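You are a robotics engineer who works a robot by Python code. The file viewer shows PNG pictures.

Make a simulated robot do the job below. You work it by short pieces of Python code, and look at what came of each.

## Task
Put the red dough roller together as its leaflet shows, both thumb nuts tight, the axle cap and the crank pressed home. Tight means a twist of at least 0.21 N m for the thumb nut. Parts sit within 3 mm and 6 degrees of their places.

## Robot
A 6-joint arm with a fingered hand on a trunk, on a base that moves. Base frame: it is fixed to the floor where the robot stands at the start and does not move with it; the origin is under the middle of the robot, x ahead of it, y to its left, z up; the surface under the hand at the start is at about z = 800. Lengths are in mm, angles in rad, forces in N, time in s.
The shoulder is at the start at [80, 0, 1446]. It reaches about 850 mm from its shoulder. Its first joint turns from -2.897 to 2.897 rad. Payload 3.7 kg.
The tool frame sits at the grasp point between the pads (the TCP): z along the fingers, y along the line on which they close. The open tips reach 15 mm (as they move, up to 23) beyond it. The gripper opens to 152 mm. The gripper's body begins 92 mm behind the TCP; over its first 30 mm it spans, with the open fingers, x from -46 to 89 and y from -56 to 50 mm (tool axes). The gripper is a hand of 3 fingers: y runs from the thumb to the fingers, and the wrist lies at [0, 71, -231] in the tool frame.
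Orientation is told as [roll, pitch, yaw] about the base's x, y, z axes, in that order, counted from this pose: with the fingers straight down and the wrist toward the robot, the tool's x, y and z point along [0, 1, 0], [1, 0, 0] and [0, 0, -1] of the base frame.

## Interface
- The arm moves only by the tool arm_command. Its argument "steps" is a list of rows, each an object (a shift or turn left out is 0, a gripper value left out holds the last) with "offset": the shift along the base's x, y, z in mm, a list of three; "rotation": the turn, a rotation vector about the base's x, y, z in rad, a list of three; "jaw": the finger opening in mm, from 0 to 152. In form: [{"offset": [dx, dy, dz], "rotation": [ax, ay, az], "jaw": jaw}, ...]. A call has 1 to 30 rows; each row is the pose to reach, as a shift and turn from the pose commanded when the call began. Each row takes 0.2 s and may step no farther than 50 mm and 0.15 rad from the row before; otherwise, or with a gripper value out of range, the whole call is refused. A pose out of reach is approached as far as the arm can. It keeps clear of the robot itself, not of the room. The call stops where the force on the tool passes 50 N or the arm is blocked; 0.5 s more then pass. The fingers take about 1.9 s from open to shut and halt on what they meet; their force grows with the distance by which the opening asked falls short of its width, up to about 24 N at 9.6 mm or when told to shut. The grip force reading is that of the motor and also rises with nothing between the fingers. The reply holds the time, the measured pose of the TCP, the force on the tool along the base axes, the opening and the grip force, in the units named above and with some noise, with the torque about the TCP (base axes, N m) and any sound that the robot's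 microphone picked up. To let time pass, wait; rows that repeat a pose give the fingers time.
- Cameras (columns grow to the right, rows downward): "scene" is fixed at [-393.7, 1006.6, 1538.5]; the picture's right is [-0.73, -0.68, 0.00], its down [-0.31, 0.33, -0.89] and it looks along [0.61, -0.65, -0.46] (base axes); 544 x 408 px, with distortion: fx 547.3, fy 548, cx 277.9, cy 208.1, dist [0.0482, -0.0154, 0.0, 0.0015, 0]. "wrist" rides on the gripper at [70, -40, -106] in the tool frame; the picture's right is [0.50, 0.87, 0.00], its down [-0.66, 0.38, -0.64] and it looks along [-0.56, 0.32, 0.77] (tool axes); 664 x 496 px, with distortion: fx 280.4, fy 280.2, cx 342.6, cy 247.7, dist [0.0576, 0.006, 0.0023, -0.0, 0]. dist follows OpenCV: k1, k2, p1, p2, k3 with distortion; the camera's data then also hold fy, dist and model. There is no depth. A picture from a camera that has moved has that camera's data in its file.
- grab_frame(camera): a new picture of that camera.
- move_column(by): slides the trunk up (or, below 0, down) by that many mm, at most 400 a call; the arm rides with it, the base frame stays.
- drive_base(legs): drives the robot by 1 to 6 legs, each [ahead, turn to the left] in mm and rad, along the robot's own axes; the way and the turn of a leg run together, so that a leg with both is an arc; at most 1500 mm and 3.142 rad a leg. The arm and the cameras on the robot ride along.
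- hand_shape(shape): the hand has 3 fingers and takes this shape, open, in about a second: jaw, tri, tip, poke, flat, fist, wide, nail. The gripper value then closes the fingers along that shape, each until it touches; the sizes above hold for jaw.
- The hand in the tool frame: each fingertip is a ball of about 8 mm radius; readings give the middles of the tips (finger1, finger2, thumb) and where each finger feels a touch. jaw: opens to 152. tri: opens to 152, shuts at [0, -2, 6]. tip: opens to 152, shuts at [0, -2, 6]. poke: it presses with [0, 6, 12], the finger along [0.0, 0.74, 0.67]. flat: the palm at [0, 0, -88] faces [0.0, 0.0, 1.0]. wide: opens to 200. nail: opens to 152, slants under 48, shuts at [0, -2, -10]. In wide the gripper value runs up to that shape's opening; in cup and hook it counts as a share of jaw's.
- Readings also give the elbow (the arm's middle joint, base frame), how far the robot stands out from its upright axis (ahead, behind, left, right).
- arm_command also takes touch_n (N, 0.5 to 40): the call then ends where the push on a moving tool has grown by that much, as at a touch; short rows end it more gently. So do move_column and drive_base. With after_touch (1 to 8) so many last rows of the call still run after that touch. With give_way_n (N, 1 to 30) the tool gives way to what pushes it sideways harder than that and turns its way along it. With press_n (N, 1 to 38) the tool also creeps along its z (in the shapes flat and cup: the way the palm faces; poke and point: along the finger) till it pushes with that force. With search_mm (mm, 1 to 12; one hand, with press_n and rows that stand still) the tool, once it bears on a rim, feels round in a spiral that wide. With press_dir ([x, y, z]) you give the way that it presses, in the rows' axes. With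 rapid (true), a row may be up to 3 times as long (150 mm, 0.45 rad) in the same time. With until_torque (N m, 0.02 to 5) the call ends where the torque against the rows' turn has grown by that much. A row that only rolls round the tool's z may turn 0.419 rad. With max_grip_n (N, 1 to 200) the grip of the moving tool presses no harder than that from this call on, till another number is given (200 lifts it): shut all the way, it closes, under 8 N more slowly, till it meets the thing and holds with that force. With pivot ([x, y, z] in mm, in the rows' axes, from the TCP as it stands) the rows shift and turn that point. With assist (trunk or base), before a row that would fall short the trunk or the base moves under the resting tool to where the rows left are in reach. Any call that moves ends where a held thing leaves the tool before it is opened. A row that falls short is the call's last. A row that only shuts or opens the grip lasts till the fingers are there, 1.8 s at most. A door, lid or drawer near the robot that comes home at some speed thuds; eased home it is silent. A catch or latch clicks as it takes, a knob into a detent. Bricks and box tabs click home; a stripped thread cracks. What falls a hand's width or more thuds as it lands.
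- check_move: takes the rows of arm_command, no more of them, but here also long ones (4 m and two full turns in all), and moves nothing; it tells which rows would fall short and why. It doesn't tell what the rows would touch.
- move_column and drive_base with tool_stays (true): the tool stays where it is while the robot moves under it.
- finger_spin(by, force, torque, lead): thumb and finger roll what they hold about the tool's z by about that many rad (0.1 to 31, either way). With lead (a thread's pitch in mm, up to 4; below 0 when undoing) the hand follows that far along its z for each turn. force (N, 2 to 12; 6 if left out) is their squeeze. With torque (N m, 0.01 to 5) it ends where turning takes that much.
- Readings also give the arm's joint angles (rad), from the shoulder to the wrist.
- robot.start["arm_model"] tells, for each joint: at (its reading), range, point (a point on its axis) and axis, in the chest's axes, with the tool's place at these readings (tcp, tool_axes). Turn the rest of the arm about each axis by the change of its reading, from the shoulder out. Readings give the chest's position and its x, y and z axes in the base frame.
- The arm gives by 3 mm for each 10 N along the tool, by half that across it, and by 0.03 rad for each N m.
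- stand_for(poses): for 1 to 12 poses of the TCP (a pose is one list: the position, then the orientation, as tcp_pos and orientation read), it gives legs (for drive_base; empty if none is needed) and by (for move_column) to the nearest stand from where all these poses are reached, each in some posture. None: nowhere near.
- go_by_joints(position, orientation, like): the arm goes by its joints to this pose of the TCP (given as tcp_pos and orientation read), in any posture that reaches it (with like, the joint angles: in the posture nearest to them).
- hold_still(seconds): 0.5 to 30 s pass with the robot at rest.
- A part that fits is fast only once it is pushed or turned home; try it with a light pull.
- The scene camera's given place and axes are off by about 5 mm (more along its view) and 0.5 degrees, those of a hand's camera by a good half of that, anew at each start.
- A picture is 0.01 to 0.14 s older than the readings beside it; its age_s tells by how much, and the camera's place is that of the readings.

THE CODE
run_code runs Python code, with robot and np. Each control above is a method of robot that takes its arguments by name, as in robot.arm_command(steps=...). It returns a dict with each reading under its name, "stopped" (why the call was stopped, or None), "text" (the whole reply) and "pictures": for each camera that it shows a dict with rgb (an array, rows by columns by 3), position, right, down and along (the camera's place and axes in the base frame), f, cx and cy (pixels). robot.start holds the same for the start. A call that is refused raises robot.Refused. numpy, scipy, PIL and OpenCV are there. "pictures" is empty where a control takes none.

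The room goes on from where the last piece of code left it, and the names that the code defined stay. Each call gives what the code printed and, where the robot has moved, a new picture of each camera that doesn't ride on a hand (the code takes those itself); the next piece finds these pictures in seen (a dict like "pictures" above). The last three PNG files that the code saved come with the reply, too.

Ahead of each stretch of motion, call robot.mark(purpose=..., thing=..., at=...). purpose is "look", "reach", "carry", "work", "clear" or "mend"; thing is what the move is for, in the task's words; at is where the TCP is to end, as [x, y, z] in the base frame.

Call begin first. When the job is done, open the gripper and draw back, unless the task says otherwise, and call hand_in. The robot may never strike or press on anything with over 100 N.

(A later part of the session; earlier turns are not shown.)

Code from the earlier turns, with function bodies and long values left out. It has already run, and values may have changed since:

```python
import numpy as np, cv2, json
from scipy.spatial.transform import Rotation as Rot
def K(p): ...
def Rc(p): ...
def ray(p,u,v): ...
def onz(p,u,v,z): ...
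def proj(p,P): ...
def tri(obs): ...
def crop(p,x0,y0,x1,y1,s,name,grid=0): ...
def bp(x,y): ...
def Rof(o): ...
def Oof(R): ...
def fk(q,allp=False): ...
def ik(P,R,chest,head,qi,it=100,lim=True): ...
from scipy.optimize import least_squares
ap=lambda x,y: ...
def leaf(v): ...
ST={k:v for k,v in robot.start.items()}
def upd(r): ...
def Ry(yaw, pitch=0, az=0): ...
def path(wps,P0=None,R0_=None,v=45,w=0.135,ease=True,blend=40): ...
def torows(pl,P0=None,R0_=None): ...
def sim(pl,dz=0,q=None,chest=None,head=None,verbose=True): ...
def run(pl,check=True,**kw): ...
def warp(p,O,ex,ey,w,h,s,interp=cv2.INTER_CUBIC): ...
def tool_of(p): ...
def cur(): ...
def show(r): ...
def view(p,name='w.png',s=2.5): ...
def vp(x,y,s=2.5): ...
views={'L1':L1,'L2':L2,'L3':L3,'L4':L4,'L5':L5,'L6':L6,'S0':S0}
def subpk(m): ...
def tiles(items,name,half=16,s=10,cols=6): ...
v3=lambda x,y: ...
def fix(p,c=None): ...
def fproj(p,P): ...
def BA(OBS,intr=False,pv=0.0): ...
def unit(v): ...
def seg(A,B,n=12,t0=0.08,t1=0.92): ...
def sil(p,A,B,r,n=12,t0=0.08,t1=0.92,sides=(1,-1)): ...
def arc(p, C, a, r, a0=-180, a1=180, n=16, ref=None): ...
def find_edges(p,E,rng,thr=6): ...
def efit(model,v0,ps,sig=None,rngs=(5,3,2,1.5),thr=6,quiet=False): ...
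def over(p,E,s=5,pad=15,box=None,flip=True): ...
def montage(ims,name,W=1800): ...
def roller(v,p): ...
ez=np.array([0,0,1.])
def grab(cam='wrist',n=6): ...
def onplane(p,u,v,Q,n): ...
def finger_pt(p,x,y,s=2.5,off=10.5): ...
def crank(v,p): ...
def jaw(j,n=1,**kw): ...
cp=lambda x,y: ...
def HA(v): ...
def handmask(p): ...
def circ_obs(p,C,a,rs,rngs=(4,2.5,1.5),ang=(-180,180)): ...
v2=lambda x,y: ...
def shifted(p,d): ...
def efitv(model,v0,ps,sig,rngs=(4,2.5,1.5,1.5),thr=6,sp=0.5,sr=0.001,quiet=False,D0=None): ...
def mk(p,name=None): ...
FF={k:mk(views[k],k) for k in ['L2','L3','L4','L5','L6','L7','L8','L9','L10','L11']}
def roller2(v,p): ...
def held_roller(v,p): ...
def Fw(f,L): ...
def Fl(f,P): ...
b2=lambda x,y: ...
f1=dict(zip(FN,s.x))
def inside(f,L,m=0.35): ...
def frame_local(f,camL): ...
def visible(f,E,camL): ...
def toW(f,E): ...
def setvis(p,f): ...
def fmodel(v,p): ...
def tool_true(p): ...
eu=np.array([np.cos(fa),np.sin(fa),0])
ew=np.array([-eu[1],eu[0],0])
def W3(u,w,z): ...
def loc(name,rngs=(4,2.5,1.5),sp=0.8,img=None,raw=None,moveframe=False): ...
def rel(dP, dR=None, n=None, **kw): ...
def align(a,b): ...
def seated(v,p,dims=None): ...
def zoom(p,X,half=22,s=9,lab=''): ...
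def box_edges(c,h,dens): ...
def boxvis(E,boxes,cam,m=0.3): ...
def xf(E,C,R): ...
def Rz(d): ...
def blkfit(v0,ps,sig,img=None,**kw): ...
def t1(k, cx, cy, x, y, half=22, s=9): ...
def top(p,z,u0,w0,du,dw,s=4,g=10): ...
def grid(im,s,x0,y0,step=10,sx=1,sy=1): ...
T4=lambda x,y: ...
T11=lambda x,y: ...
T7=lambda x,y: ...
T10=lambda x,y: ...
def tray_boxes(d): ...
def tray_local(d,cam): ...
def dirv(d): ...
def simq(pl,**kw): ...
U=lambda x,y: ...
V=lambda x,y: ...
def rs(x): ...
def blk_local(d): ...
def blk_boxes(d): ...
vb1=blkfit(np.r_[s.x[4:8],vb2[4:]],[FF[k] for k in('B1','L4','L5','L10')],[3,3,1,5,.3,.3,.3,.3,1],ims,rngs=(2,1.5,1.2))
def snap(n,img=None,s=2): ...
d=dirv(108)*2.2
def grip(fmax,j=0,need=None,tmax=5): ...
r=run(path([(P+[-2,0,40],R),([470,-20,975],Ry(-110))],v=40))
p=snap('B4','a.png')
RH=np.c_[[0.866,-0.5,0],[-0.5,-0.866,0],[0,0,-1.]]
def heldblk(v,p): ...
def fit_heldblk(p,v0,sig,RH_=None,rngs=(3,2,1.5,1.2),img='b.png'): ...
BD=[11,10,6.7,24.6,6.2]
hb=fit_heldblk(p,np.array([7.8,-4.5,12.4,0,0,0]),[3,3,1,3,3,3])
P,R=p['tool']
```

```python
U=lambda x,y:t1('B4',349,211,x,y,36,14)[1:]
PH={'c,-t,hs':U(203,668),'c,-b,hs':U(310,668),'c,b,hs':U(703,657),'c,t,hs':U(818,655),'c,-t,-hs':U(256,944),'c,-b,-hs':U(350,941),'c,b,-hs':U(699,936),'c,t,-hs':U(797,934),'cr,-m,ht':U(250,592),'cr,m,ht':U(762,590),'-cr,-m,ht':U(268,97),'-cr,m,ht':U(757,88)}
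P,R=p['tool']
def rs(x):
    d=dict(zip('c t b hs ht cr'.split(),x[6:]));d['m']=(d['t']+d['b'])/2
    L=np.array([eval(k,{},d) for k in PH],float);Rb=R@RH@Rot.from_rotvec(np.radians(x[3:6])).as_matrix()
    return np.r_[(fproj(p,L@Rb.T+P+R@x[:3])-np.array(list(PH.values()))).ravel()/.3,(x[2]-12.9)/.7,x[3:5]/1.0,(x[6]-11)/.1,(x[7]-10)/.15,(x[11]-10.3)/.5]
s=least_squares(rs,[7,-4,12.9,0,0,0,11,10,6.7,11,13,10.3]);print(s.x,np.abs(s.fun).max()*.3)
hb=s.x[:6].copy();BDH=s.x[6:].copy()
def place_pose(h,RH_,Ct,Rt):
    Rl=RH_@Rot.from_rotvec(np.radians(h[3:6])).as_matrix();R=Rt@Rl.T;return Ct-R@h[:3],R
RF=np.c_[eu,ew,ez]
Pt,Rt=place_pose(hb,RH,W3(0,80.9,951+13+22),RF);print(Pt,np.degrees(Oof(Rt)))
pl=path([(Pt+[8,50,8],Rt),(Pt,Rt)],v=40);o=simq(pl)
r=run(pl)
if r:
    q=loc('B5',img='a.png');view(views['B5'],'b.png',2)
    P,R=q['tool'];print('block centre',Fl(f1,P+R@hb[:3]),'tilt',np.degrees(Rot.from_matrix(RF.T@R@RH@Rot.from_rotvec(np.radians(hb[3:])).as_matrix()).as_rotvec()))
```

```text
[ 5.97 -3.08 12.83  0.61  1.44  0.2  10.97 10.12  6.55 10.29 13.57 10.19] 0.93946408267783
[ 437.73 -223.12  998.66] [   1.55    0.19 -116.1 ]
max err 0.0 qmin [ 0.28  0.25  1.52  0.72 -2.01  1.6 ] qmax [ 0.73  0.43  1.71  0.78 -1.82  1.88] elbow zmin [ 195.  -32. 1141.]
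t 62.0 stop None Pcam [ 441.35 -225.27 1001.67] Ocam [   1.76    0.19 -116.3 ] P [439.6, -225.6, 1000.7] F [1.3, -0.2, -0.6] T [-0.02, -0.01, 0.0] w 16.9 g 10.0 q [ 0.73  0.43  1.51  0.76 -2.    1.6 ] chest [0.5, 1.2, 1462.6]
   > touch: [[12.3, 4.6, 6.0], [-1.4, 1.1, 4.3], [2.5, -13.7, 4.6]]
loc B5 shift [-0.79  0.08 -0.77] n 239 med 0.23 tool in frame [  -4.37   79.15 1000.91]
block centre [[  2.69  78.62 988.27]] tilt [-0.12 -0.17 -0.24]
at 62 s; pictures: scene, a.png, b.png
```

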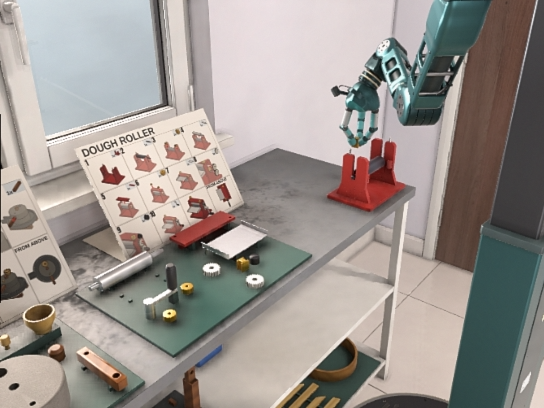

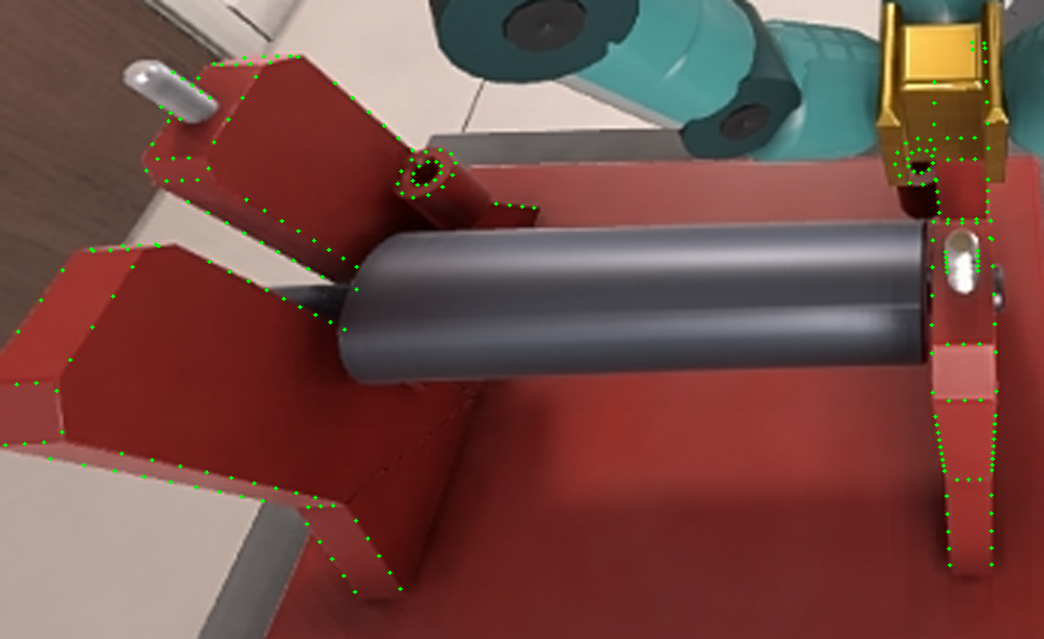

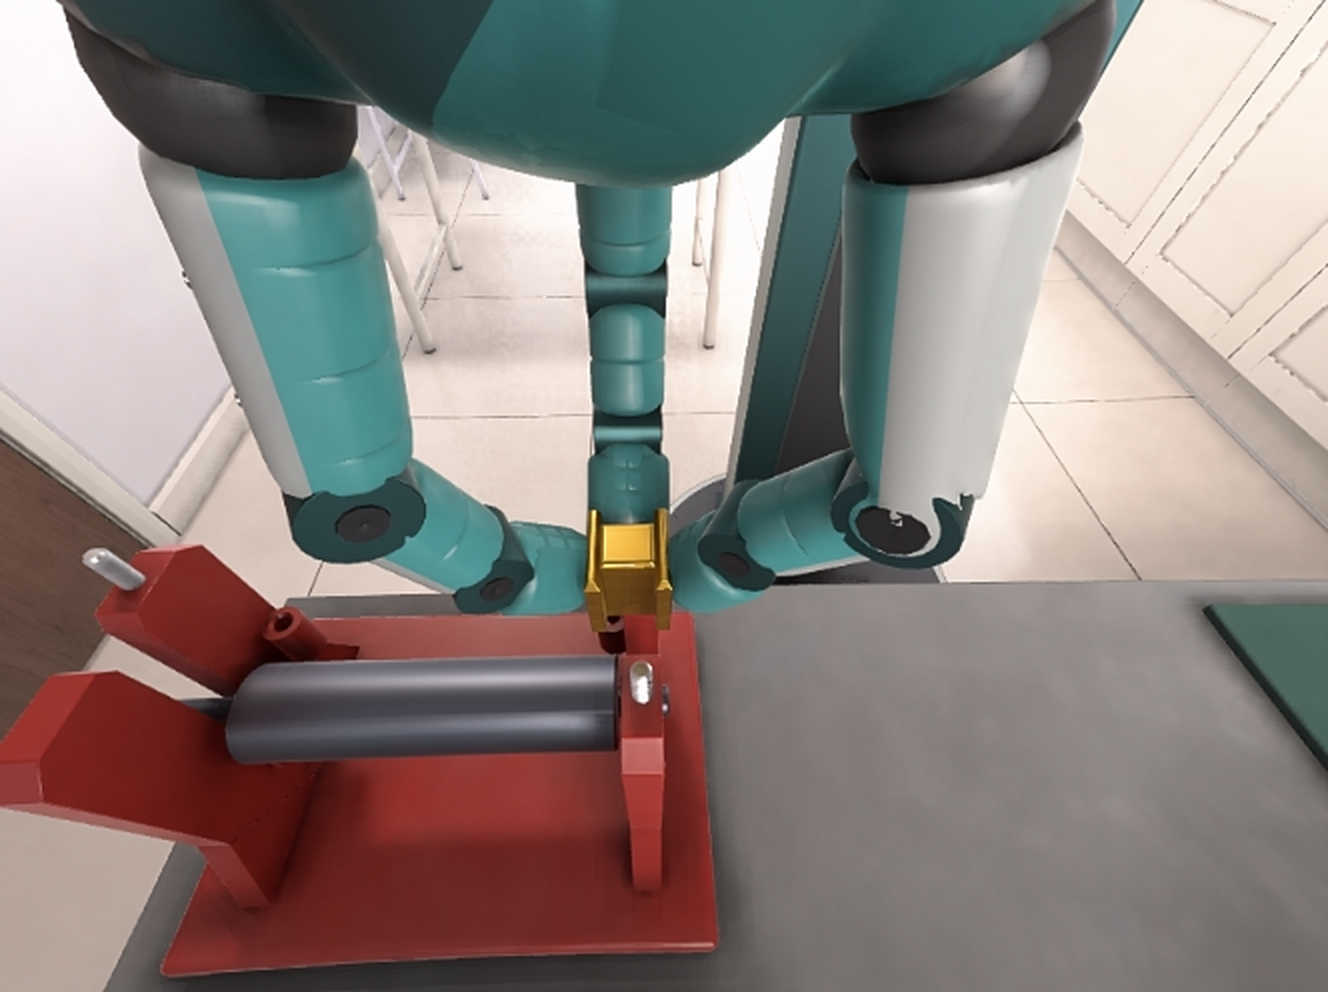

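```python
def blk_state(q,h=None,RH_=None):
    h=hb if h is None else h;RH_=RH if RH_ is None else RH_
    P,R=q['tool'];C=Fl(f1,P+R@h[:3])[0];Rb=R@RH_@Rot.from_rotvec(np.radians(h[3:])).as_matrix()
    if (Rb[:,0]@eu)<0: Rb=Rb@Rz(180)
    t=Rot.from_matrix(RF@Rb.T).as_rotvec();print('block centre',C,'turn needed',np.degrees(t));return C,t
C,t=blk_state(q)
r=rel(RF@(np.array([0,80.9,969])-C),t,n=3)
q=loc('B6');C,t=blk_state(q)
P,R=q['tool'];montage([zoom(q,P+R@hb[:3]+[0,0,-15],half=55,s=9)],'a.png')
```

```text
block centre [  2.69  78.62 988.27] turn needed [0.11 0.18 0.24]
t 63.1 stop None Pcam [ 438.34 -221.98  982.01] Ocam [   1.81    0.19 -116.25] P [437.6, -224.9, 981.4] F [0.2, 0.2, 0.2] T [0.03, -0.02, 0.02] w 16.9 g 10.1 q [ 0.73  0.41  1.47  0.74 -1.96  1.56] chest [0.4, 1.1, 1462.6]
   > touch: [[11.1, 3.9, 5.9], [-1.0, 0.9, 5.4], [3.2, -13.9, 5.4]]
loc B6 shift [ 0.34 -0.9  -0.36] n 223 med 0.27 tool in frame [ -6.17  81.4  981.73]
block centre [  0.89  80.86 969.1 ] turn needed [0.22 0.19 0.18]
at 63 s; pictures: scene, a.png
```

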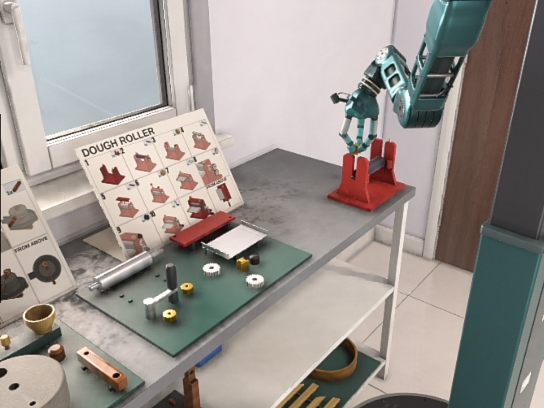

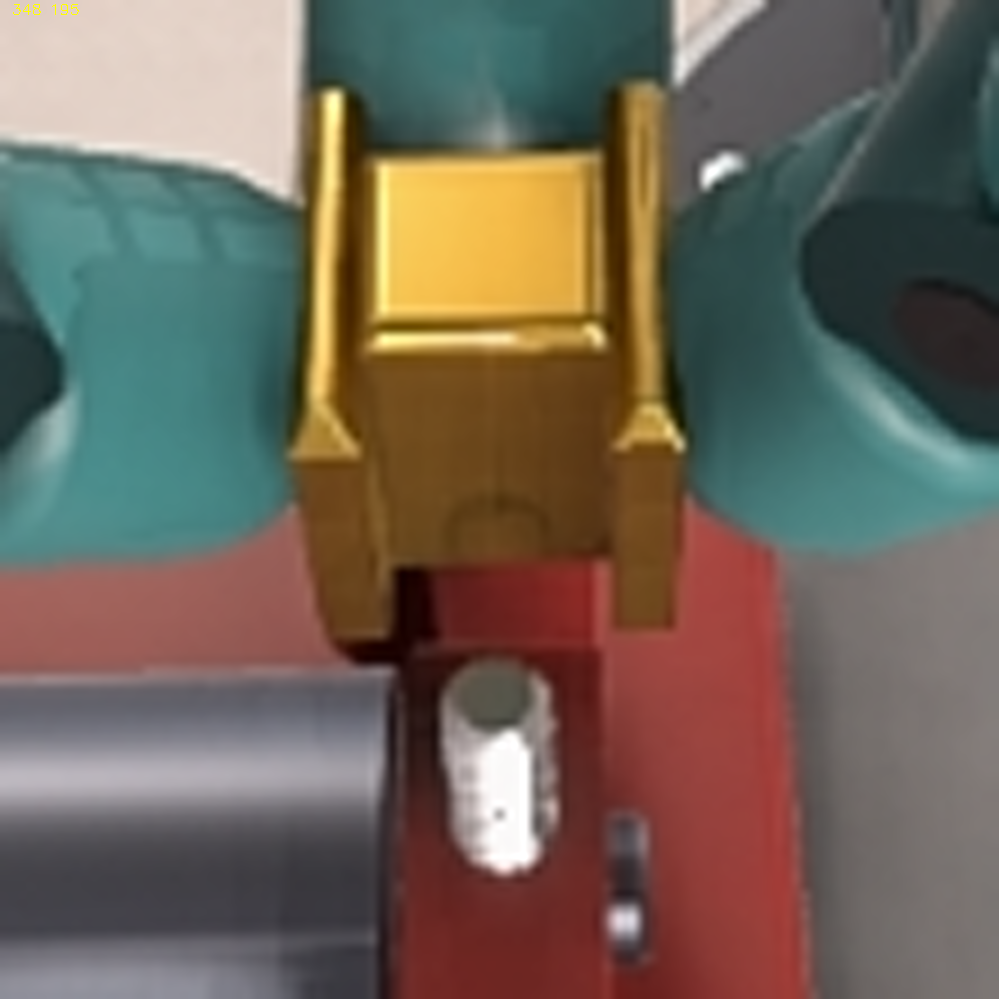

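```python
d=-eu*0.9
r=robot.arm_command(steps=[{'offset':(d+ez*z).tolist()} for z in(-3,-6,-9,-12,-14.5,-16.5)],touch_n=3);show(r)
q=loc('B7');C,t=blk_state(q)
P,R=q['tool'];montage([zoom(q,P+R@hb[:3]+[0,0,-10],half=55,s=9)],'a.png')
```

```text
t 64.8 stop None Pcam [ 437.96 -222.84  966.52] Ocam [   1.7     0.07 -116.28] P [437.0, -223.9, 966.1] F [-1.2, 0.5, -0.9] T [-0.01, 0.05, -0.01] w 17.3 g 10.0 q [ 0.73  0.4   1.43  0.73 -1.92  1.52] chest [0.4, 1.2, 1462.5]
   > touch: [[11.6, 4.1, 4.5], [-0.7, 1.4, 4.6], [2.9, -14.0, 4.9]]
loc B7 shift [-0.67  0.31 -0.42] n 194 med 0.29 tool in frame [ -7.36  81.96 966.04]
block centre [ -0.31  81.41 953.4 ] turn needed [0.22 0.12 0.22]
at 65 s; pictures: scene, a.png
```

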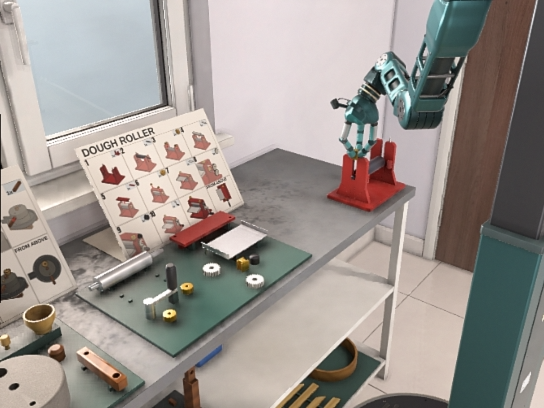

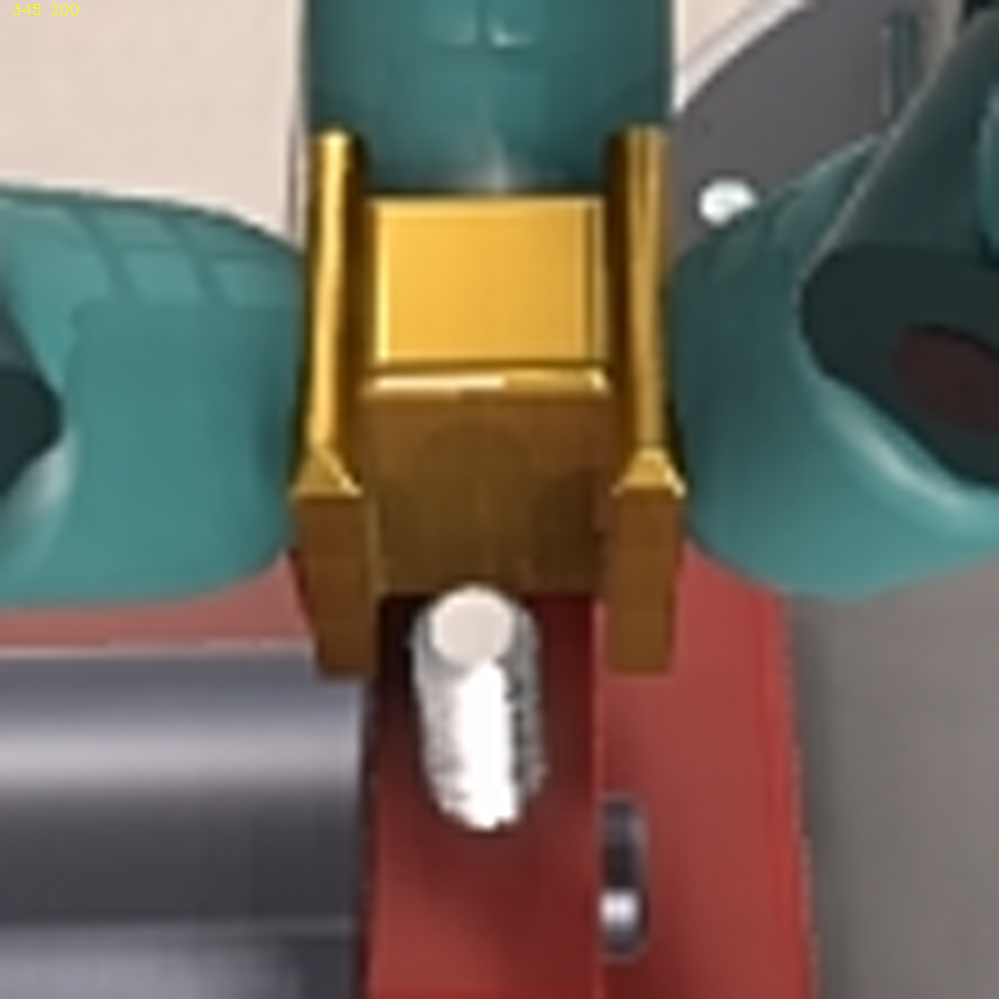

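```python
robot.mark(purpose='clear',thing='bearing block',at=W3(-7,81,995).round().tolist())
r=jaw(32)
r=rel(ez*26+eu*4,n=2)
q=loc('B8');view(views['B8'],'a.png',2)
S=grab('scene');crop(S,315,125,425,220,9,'b.png')
```

```text
t 66.2 stop None Pcam [ 438.79 -222.76  966.33] Ocam [   1.77    0.07 -116.17] P [437.8, -222.7, 965.2] F [0.1, 0.2, 0.9] T [0.02, -0.06, 0.02] w 31.8 g 0.1 q [ 0.73  0.4   1.43  0.73 -1.92  1.52] chest [0.4, 1.3, 1462.6]
   > mean force: [-0.1, -0.19, 0.06]
tips [[20.8, 12.2, 6.9], [-20.1, 11.9, 5.5], [0.4, -23.3, 6.7]]
t 67.1 stop None Pcam [ 442.65 -222.77  992.02] Ocam [   1.69    0.09 -116.31] P [442.6, -223.4, 992.6] F [-0.6, -0.6, 0.5] T [-0.03, 0.02, 0.02] w 31.7 g 0.0 q [ 0.72  0.42  1.49  0.75 -1.98  1.59] chest [0.3, 1.3, 1462.5]
loc B8 shift [-0.56  0.6   0.43] n 245 med 0.26 tool in frame [ -2.49  81.89 992.36]
at 67 s; pictures: scene, a.png, b.png
```

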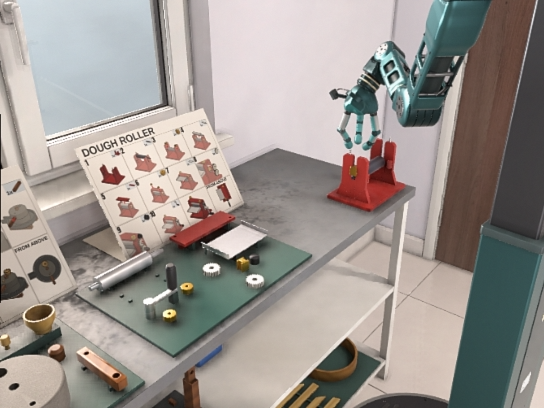

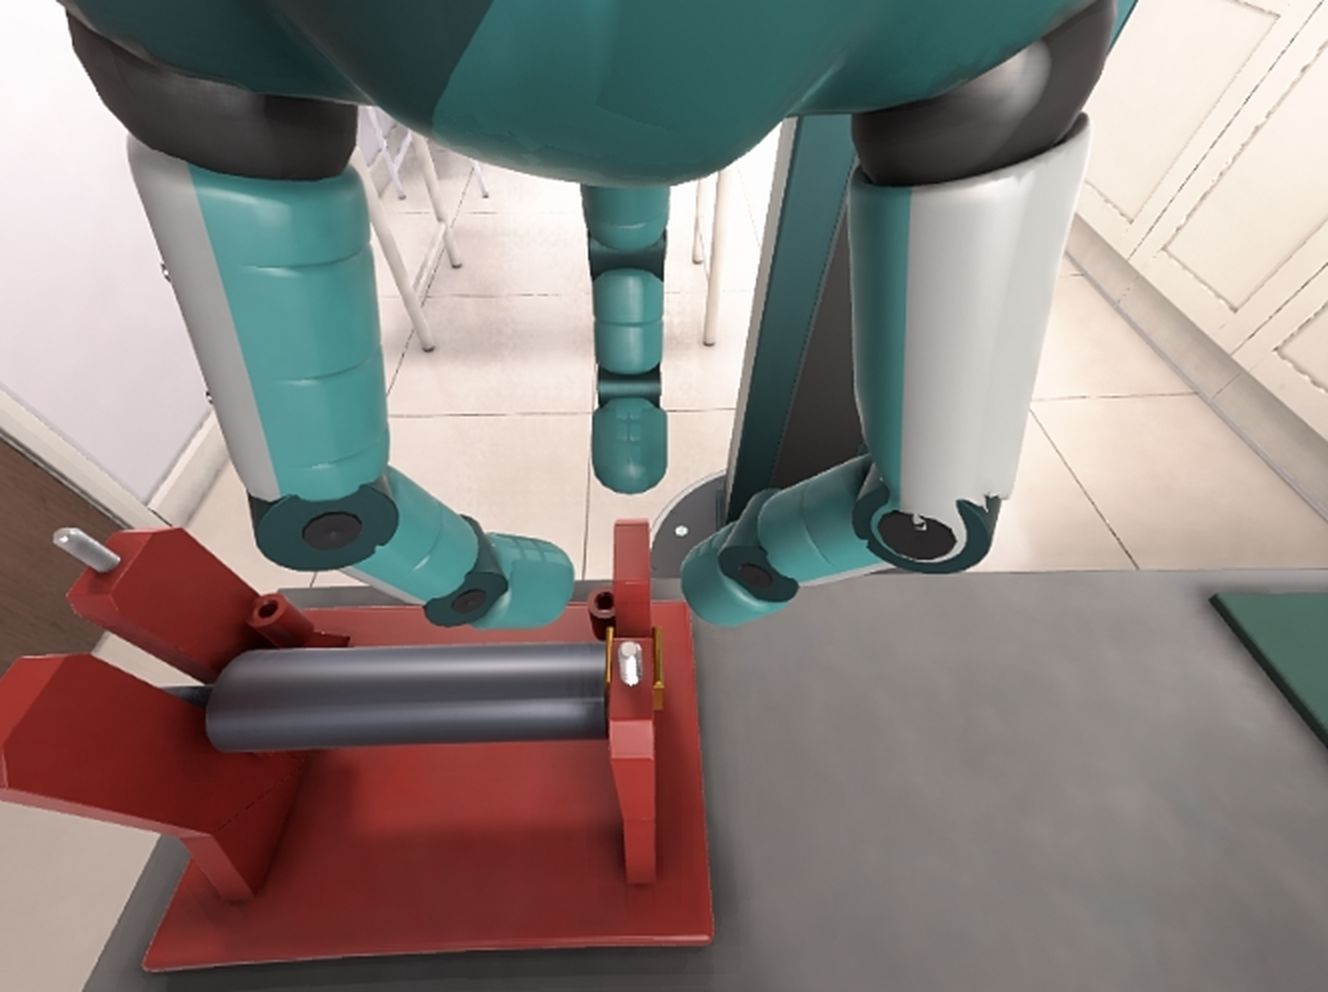

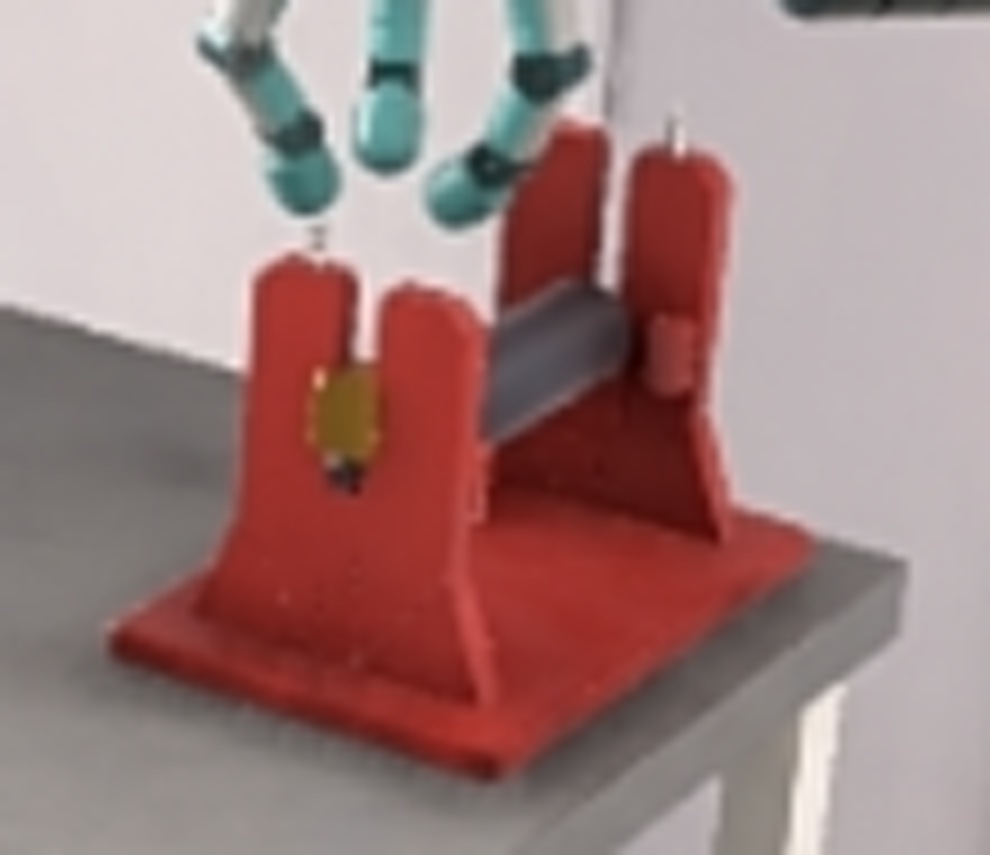

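```python
ims=[]
p=FF['B8'];P,R=p['tool']
for d,nrm in(([0.866,0.5,0],[0.5,-0.866,0]),([0,-1,0],[1,0,0])):
    d=np.array(d);nrm=np.array(nrm)
    for off in(0,9):
        ims.append(grid(warp(p,P+R@(nrm*off+d*5+[0,0,-45]),R@d,R[:,2],62,70,7),7,5,-45))
montage(ims,'a.png')
p=FF['B3'];print([onz(p,*v2(*a),835) for a in[(1282,845/1),(900,713),(1300,817)]])
p=FF['B2'];print([onz(p,*v2(*a),835) for a in[(1282,845),(900,748),(580,670)]])
def cyl(v,p): 
    C=np.array([v[0],v[1],0.]);return np.vstack([arc(p,C+ez*v[2],ez,v[3],-90,90,n=14,ref=C-p['position']),sil(p,C+ez*810,C+ez*(v[2]-1),v[3],6),arc(p,C+ez*v[4],ez,v[3],-70,70,n=10)])
vc,pp=efitv(cyl,[416.5,216.5,824,12,808.5],[FF[k] for k in('B1','B2','B3','B4','L4','L11')],[3,3,3,2,2],rngs=(4,3,2,1.5))
montage([over(p,cyl(vc,p),s=6) for p in pp],'b.png')
```

```text
[array([455.26, 251.15, 835.  ]), array([453.64, 196.8 , 835.  ]), array([449.78, 255.13, 835.  ])]
[array([448.25, 268.09, 835.  ]), array([453.92, 203.18, 835.  ]), array([459.31, 130.81, 835.  ])]
fit [417.25 215.73 824.38  12.23 807.42] 
  sd [0.32 0.26 0.47 0.04 0.5 ] n 201 med px 0.22 inl 0.88 
  views [[-0.2, 0.4, -1.0], [-0.1, 0.3, 0.5], [0.0, 0.3, 0.2], [-0.7, -0.3, 0.0], [0.4, -0.2, 0.1], [0.5, -0.5, 0.3]]
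at 67 s; pictures: a.png, b.png
```

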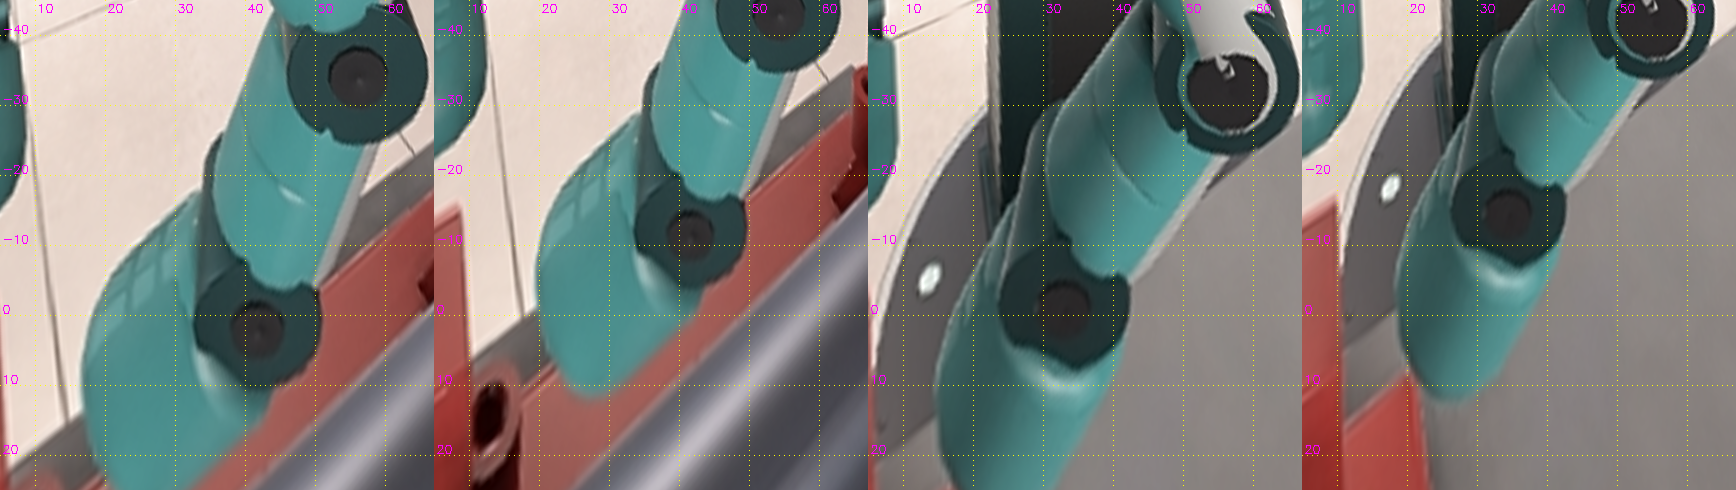

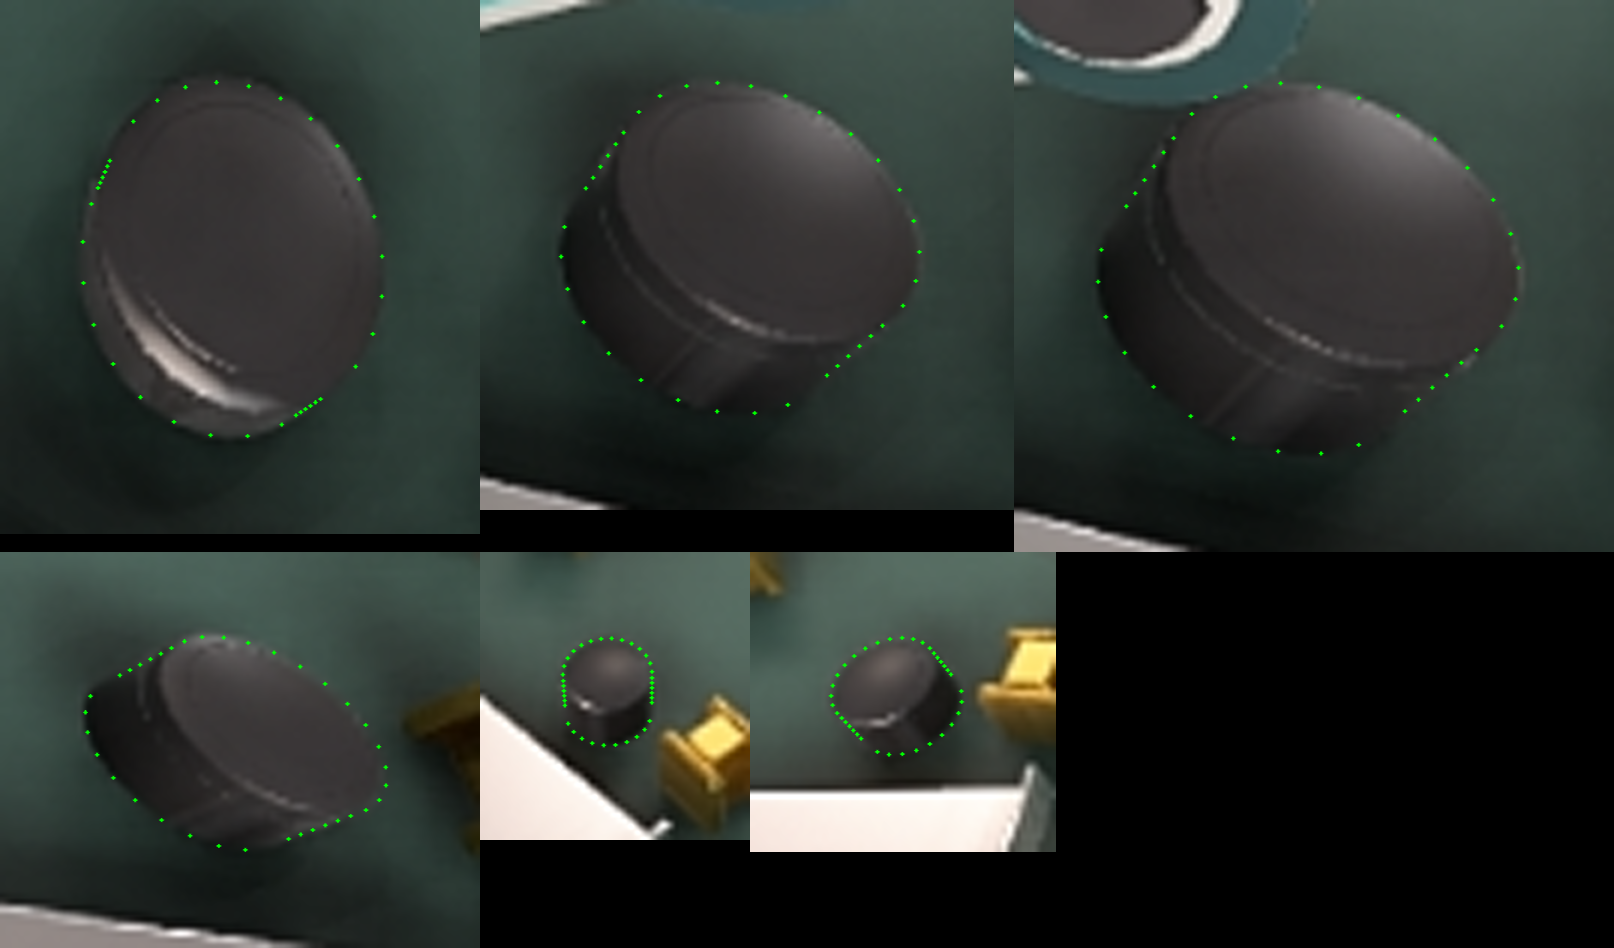

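```python
Rb1=Ry(vb1[3]+90+60-360);nb=dirv(vb1[3]-90);Gb1=vb1[:3]+nb*5
pl=path([([470,-120,995],Ry(-116)),([450,120,940],Ry(-120),34),([Gb1[0],Gb1[1],885],Rb1,34),([Gb1[0],Gb1[1],862],Rb1,34)])
o=simq(pl)
robot.mark(purpose='reach',thing='bearing block',at=[round(Gb1[0]),round(Gb1[1]),834])
r=run(pl)
if r:
    p=snap('C1','a.png');ims=[]
    vb=blkfit(vb1,[p],[3,3,.5,2,.01,.01,.01,.01,.01],ims,rngs=(4,3,2,1.5),sp=0.01,sr=1e-5);montage(ims,'b.png')
    P,R=p['tool'];print('block from tool',vb[:3]+ez*12.3-P,ST['fingertips'])
```

```text
max err 0.0 qmin [-0.58  0.12  1.36  0.32 -1.96  1.64] qmax [ 0.67  0.4   1.77  0.76 -0.92  2.63] elbow zmin [ 155.   19. 1128.]
t 70.2 stop None Pcam [417.41 256.63 861.16] Ocam [  -0.05   -0.14 -122.01] P [416.6, 255.4, 860.5] F [0.2, 0.0, 0.3] T [0.01, 0.02, 0.0] w 32.4 g 0.1 q [-0.58  0.19  1.36  0.34 -0.92  2.59] chest [0.4, 0.9, 1462.6]
fit [415.38 256.22 810.56  87.72  10.86  10.05   6.44  24.82   6.41] 
  sd [0.2  0.04 0.36 0.25 0.01 0.01 0.01 0.01 0.01] n 63 med px 0.35 inl 0.75 
  views [[-0.0, 0.0, -0.0]]
block from tool [ -2.03  -0.41 -38.3 ] [[22.6, 12.9, 6.7], [-21.9, 12.9, 7.5], [-0.1, -25.3, 5.8]]
at 70 s; pictures: scene, a.png, b.png
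```

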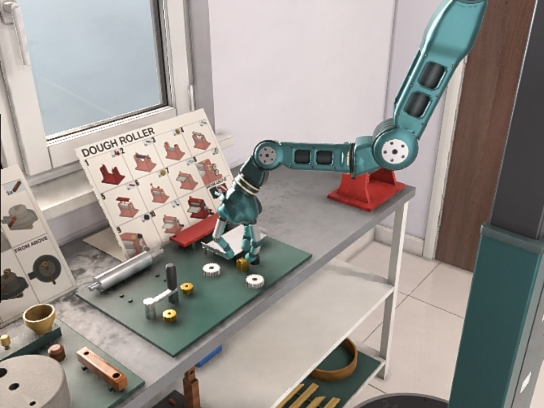

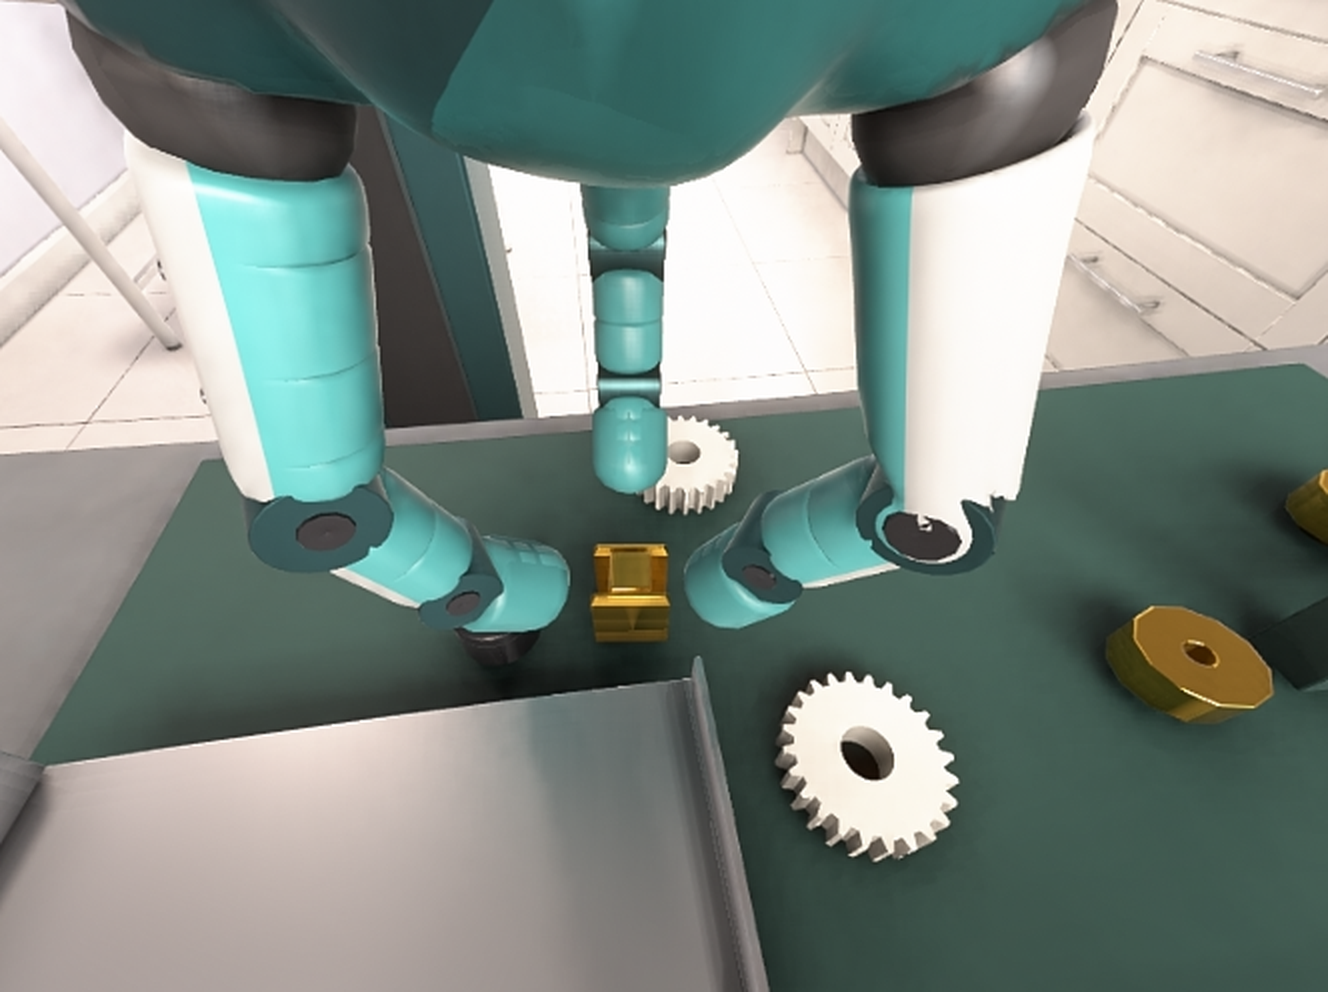

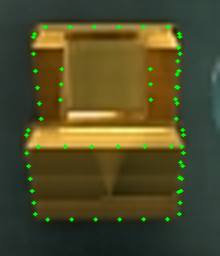

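```python
d=nb*2.2
r=robot.arm_command(steps=[{'offset':(d+ez*z).tolist()} for z in(-5,-13,-21,-26.5)]);show(r)
r=grip(10,need=6.5)
p=snap('C2','a.png')
```

```text
t 71.3 stop None Pcam [419.55 258.29 835.31] Ocam [   0.12   -0.08 -122.09] P [417.8, 259.2, 833.4] F [0.7, 1.2, 0.2] T [0.01, 0.0, -0.03] w 32.4 g 0.0 q [-0.58  0.21  1.22  0.38 -0.82  2.54] chest [0.5, 1.5, 1462.6]
t 72.4 stop None Pcam [419.3  259.06 834.31] Ocam [  -0.05   -0.06 -122.06] P [418.7, 257.7, 834.6] F [0.6, -0.6, 0.0] T [-0.02, 0.0, 0.01] w 20.1 g 10.5 q [-0.58  0.21  1.22  0.38 -0.82  2.54] chest [0.3, 1.4, 1462.5]
   > mean force: [-0.3, -0.27, 0.26]
   > touch: [[11.1, 9.0, 6.2], [-12.1, 7.1, 6.9], [1.7, -11.1, 5.8]]
tips [[16.7, 10.2, 6.4], [-16.6, 10.4, 7.1], [0.6, -16.9, 6.9]]
at 72 s; pictures: scene, a.png
```

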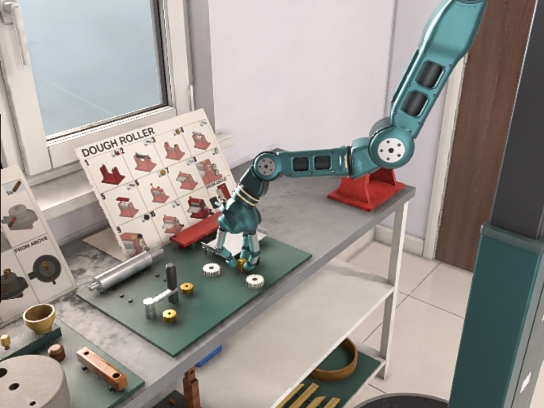

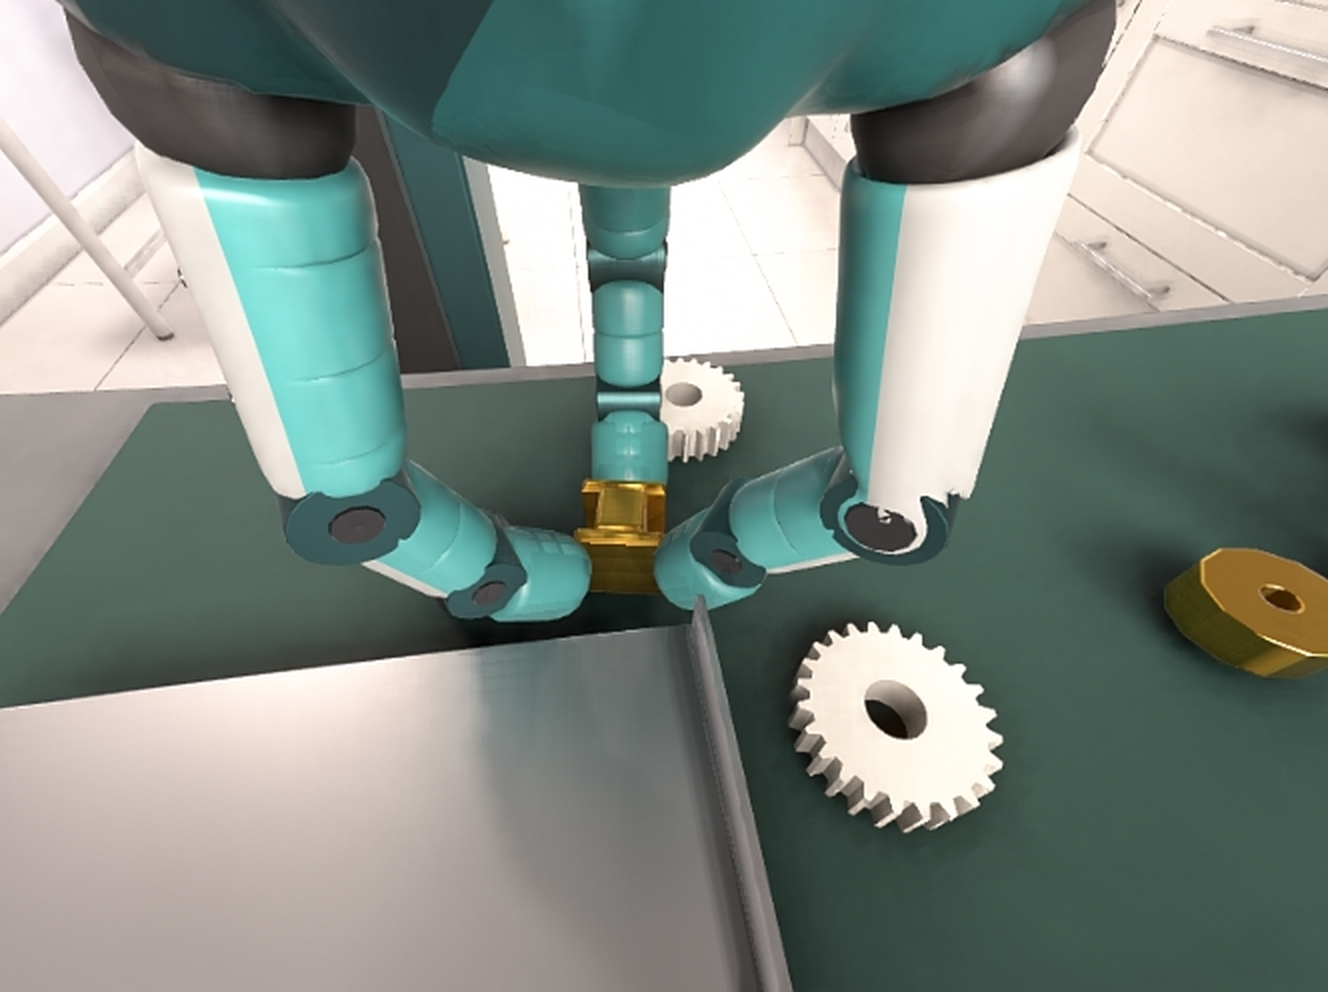

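```python
robot.mark(purpose='carry',thing='bearing block',at=W3(0,-86,966).round().tolist())
P,R=cur()
pl=path([(P+[0,0,45],R),([460,60,985],Ry(-145)),([462,-220,1020],Ry(-185)),(W3(0,-86,1008),Ry(-205.9))],v=42)
o=simq(pl)
r=run(pl)
if r:
    q=loc('C3',img='a.png');view(views['C3'],'b.png',2)
    P,R=q['tool'];montage([zoom(q,P+R@np.array([-5,3,13]),half=36,s=14)],'c.png')
```

```text
max err 0.0 qmin [-0.58  0.09  1.28  0.27 -1.5   2.58] qmax [ 0.85  0.58  1.97  0.36 -0.9   2.73] elbow zmin [ 144.   19. 1126.]
t 76.9 stop None Pcam [ 460.04 -391.82 1009.83] Ocam [ -0.     0.11 153.71] P [459.6, -390.9, 1010.6] F [-0.4, -0.1, -0.7] T [-0.02, 0.01, -0.02] w 19.3 g 9.8 q [ 0.86  0.59  1.28  0.27 -1.22  2.74] chest [-0.7, -0.2, 1464.1]
   > touch: [[11.9, 10.0, 6.2], [-9.7, 7.0, 7.0], [2.6, -9.7, 5.0]]
loc C3 shift [-1.05 -0.11  0.64] n 196 med 0.30 tool in frame [   1.85  -88.58 1010.42]
at 77 s; pictures: scene, a.png, b.png, c.png
```

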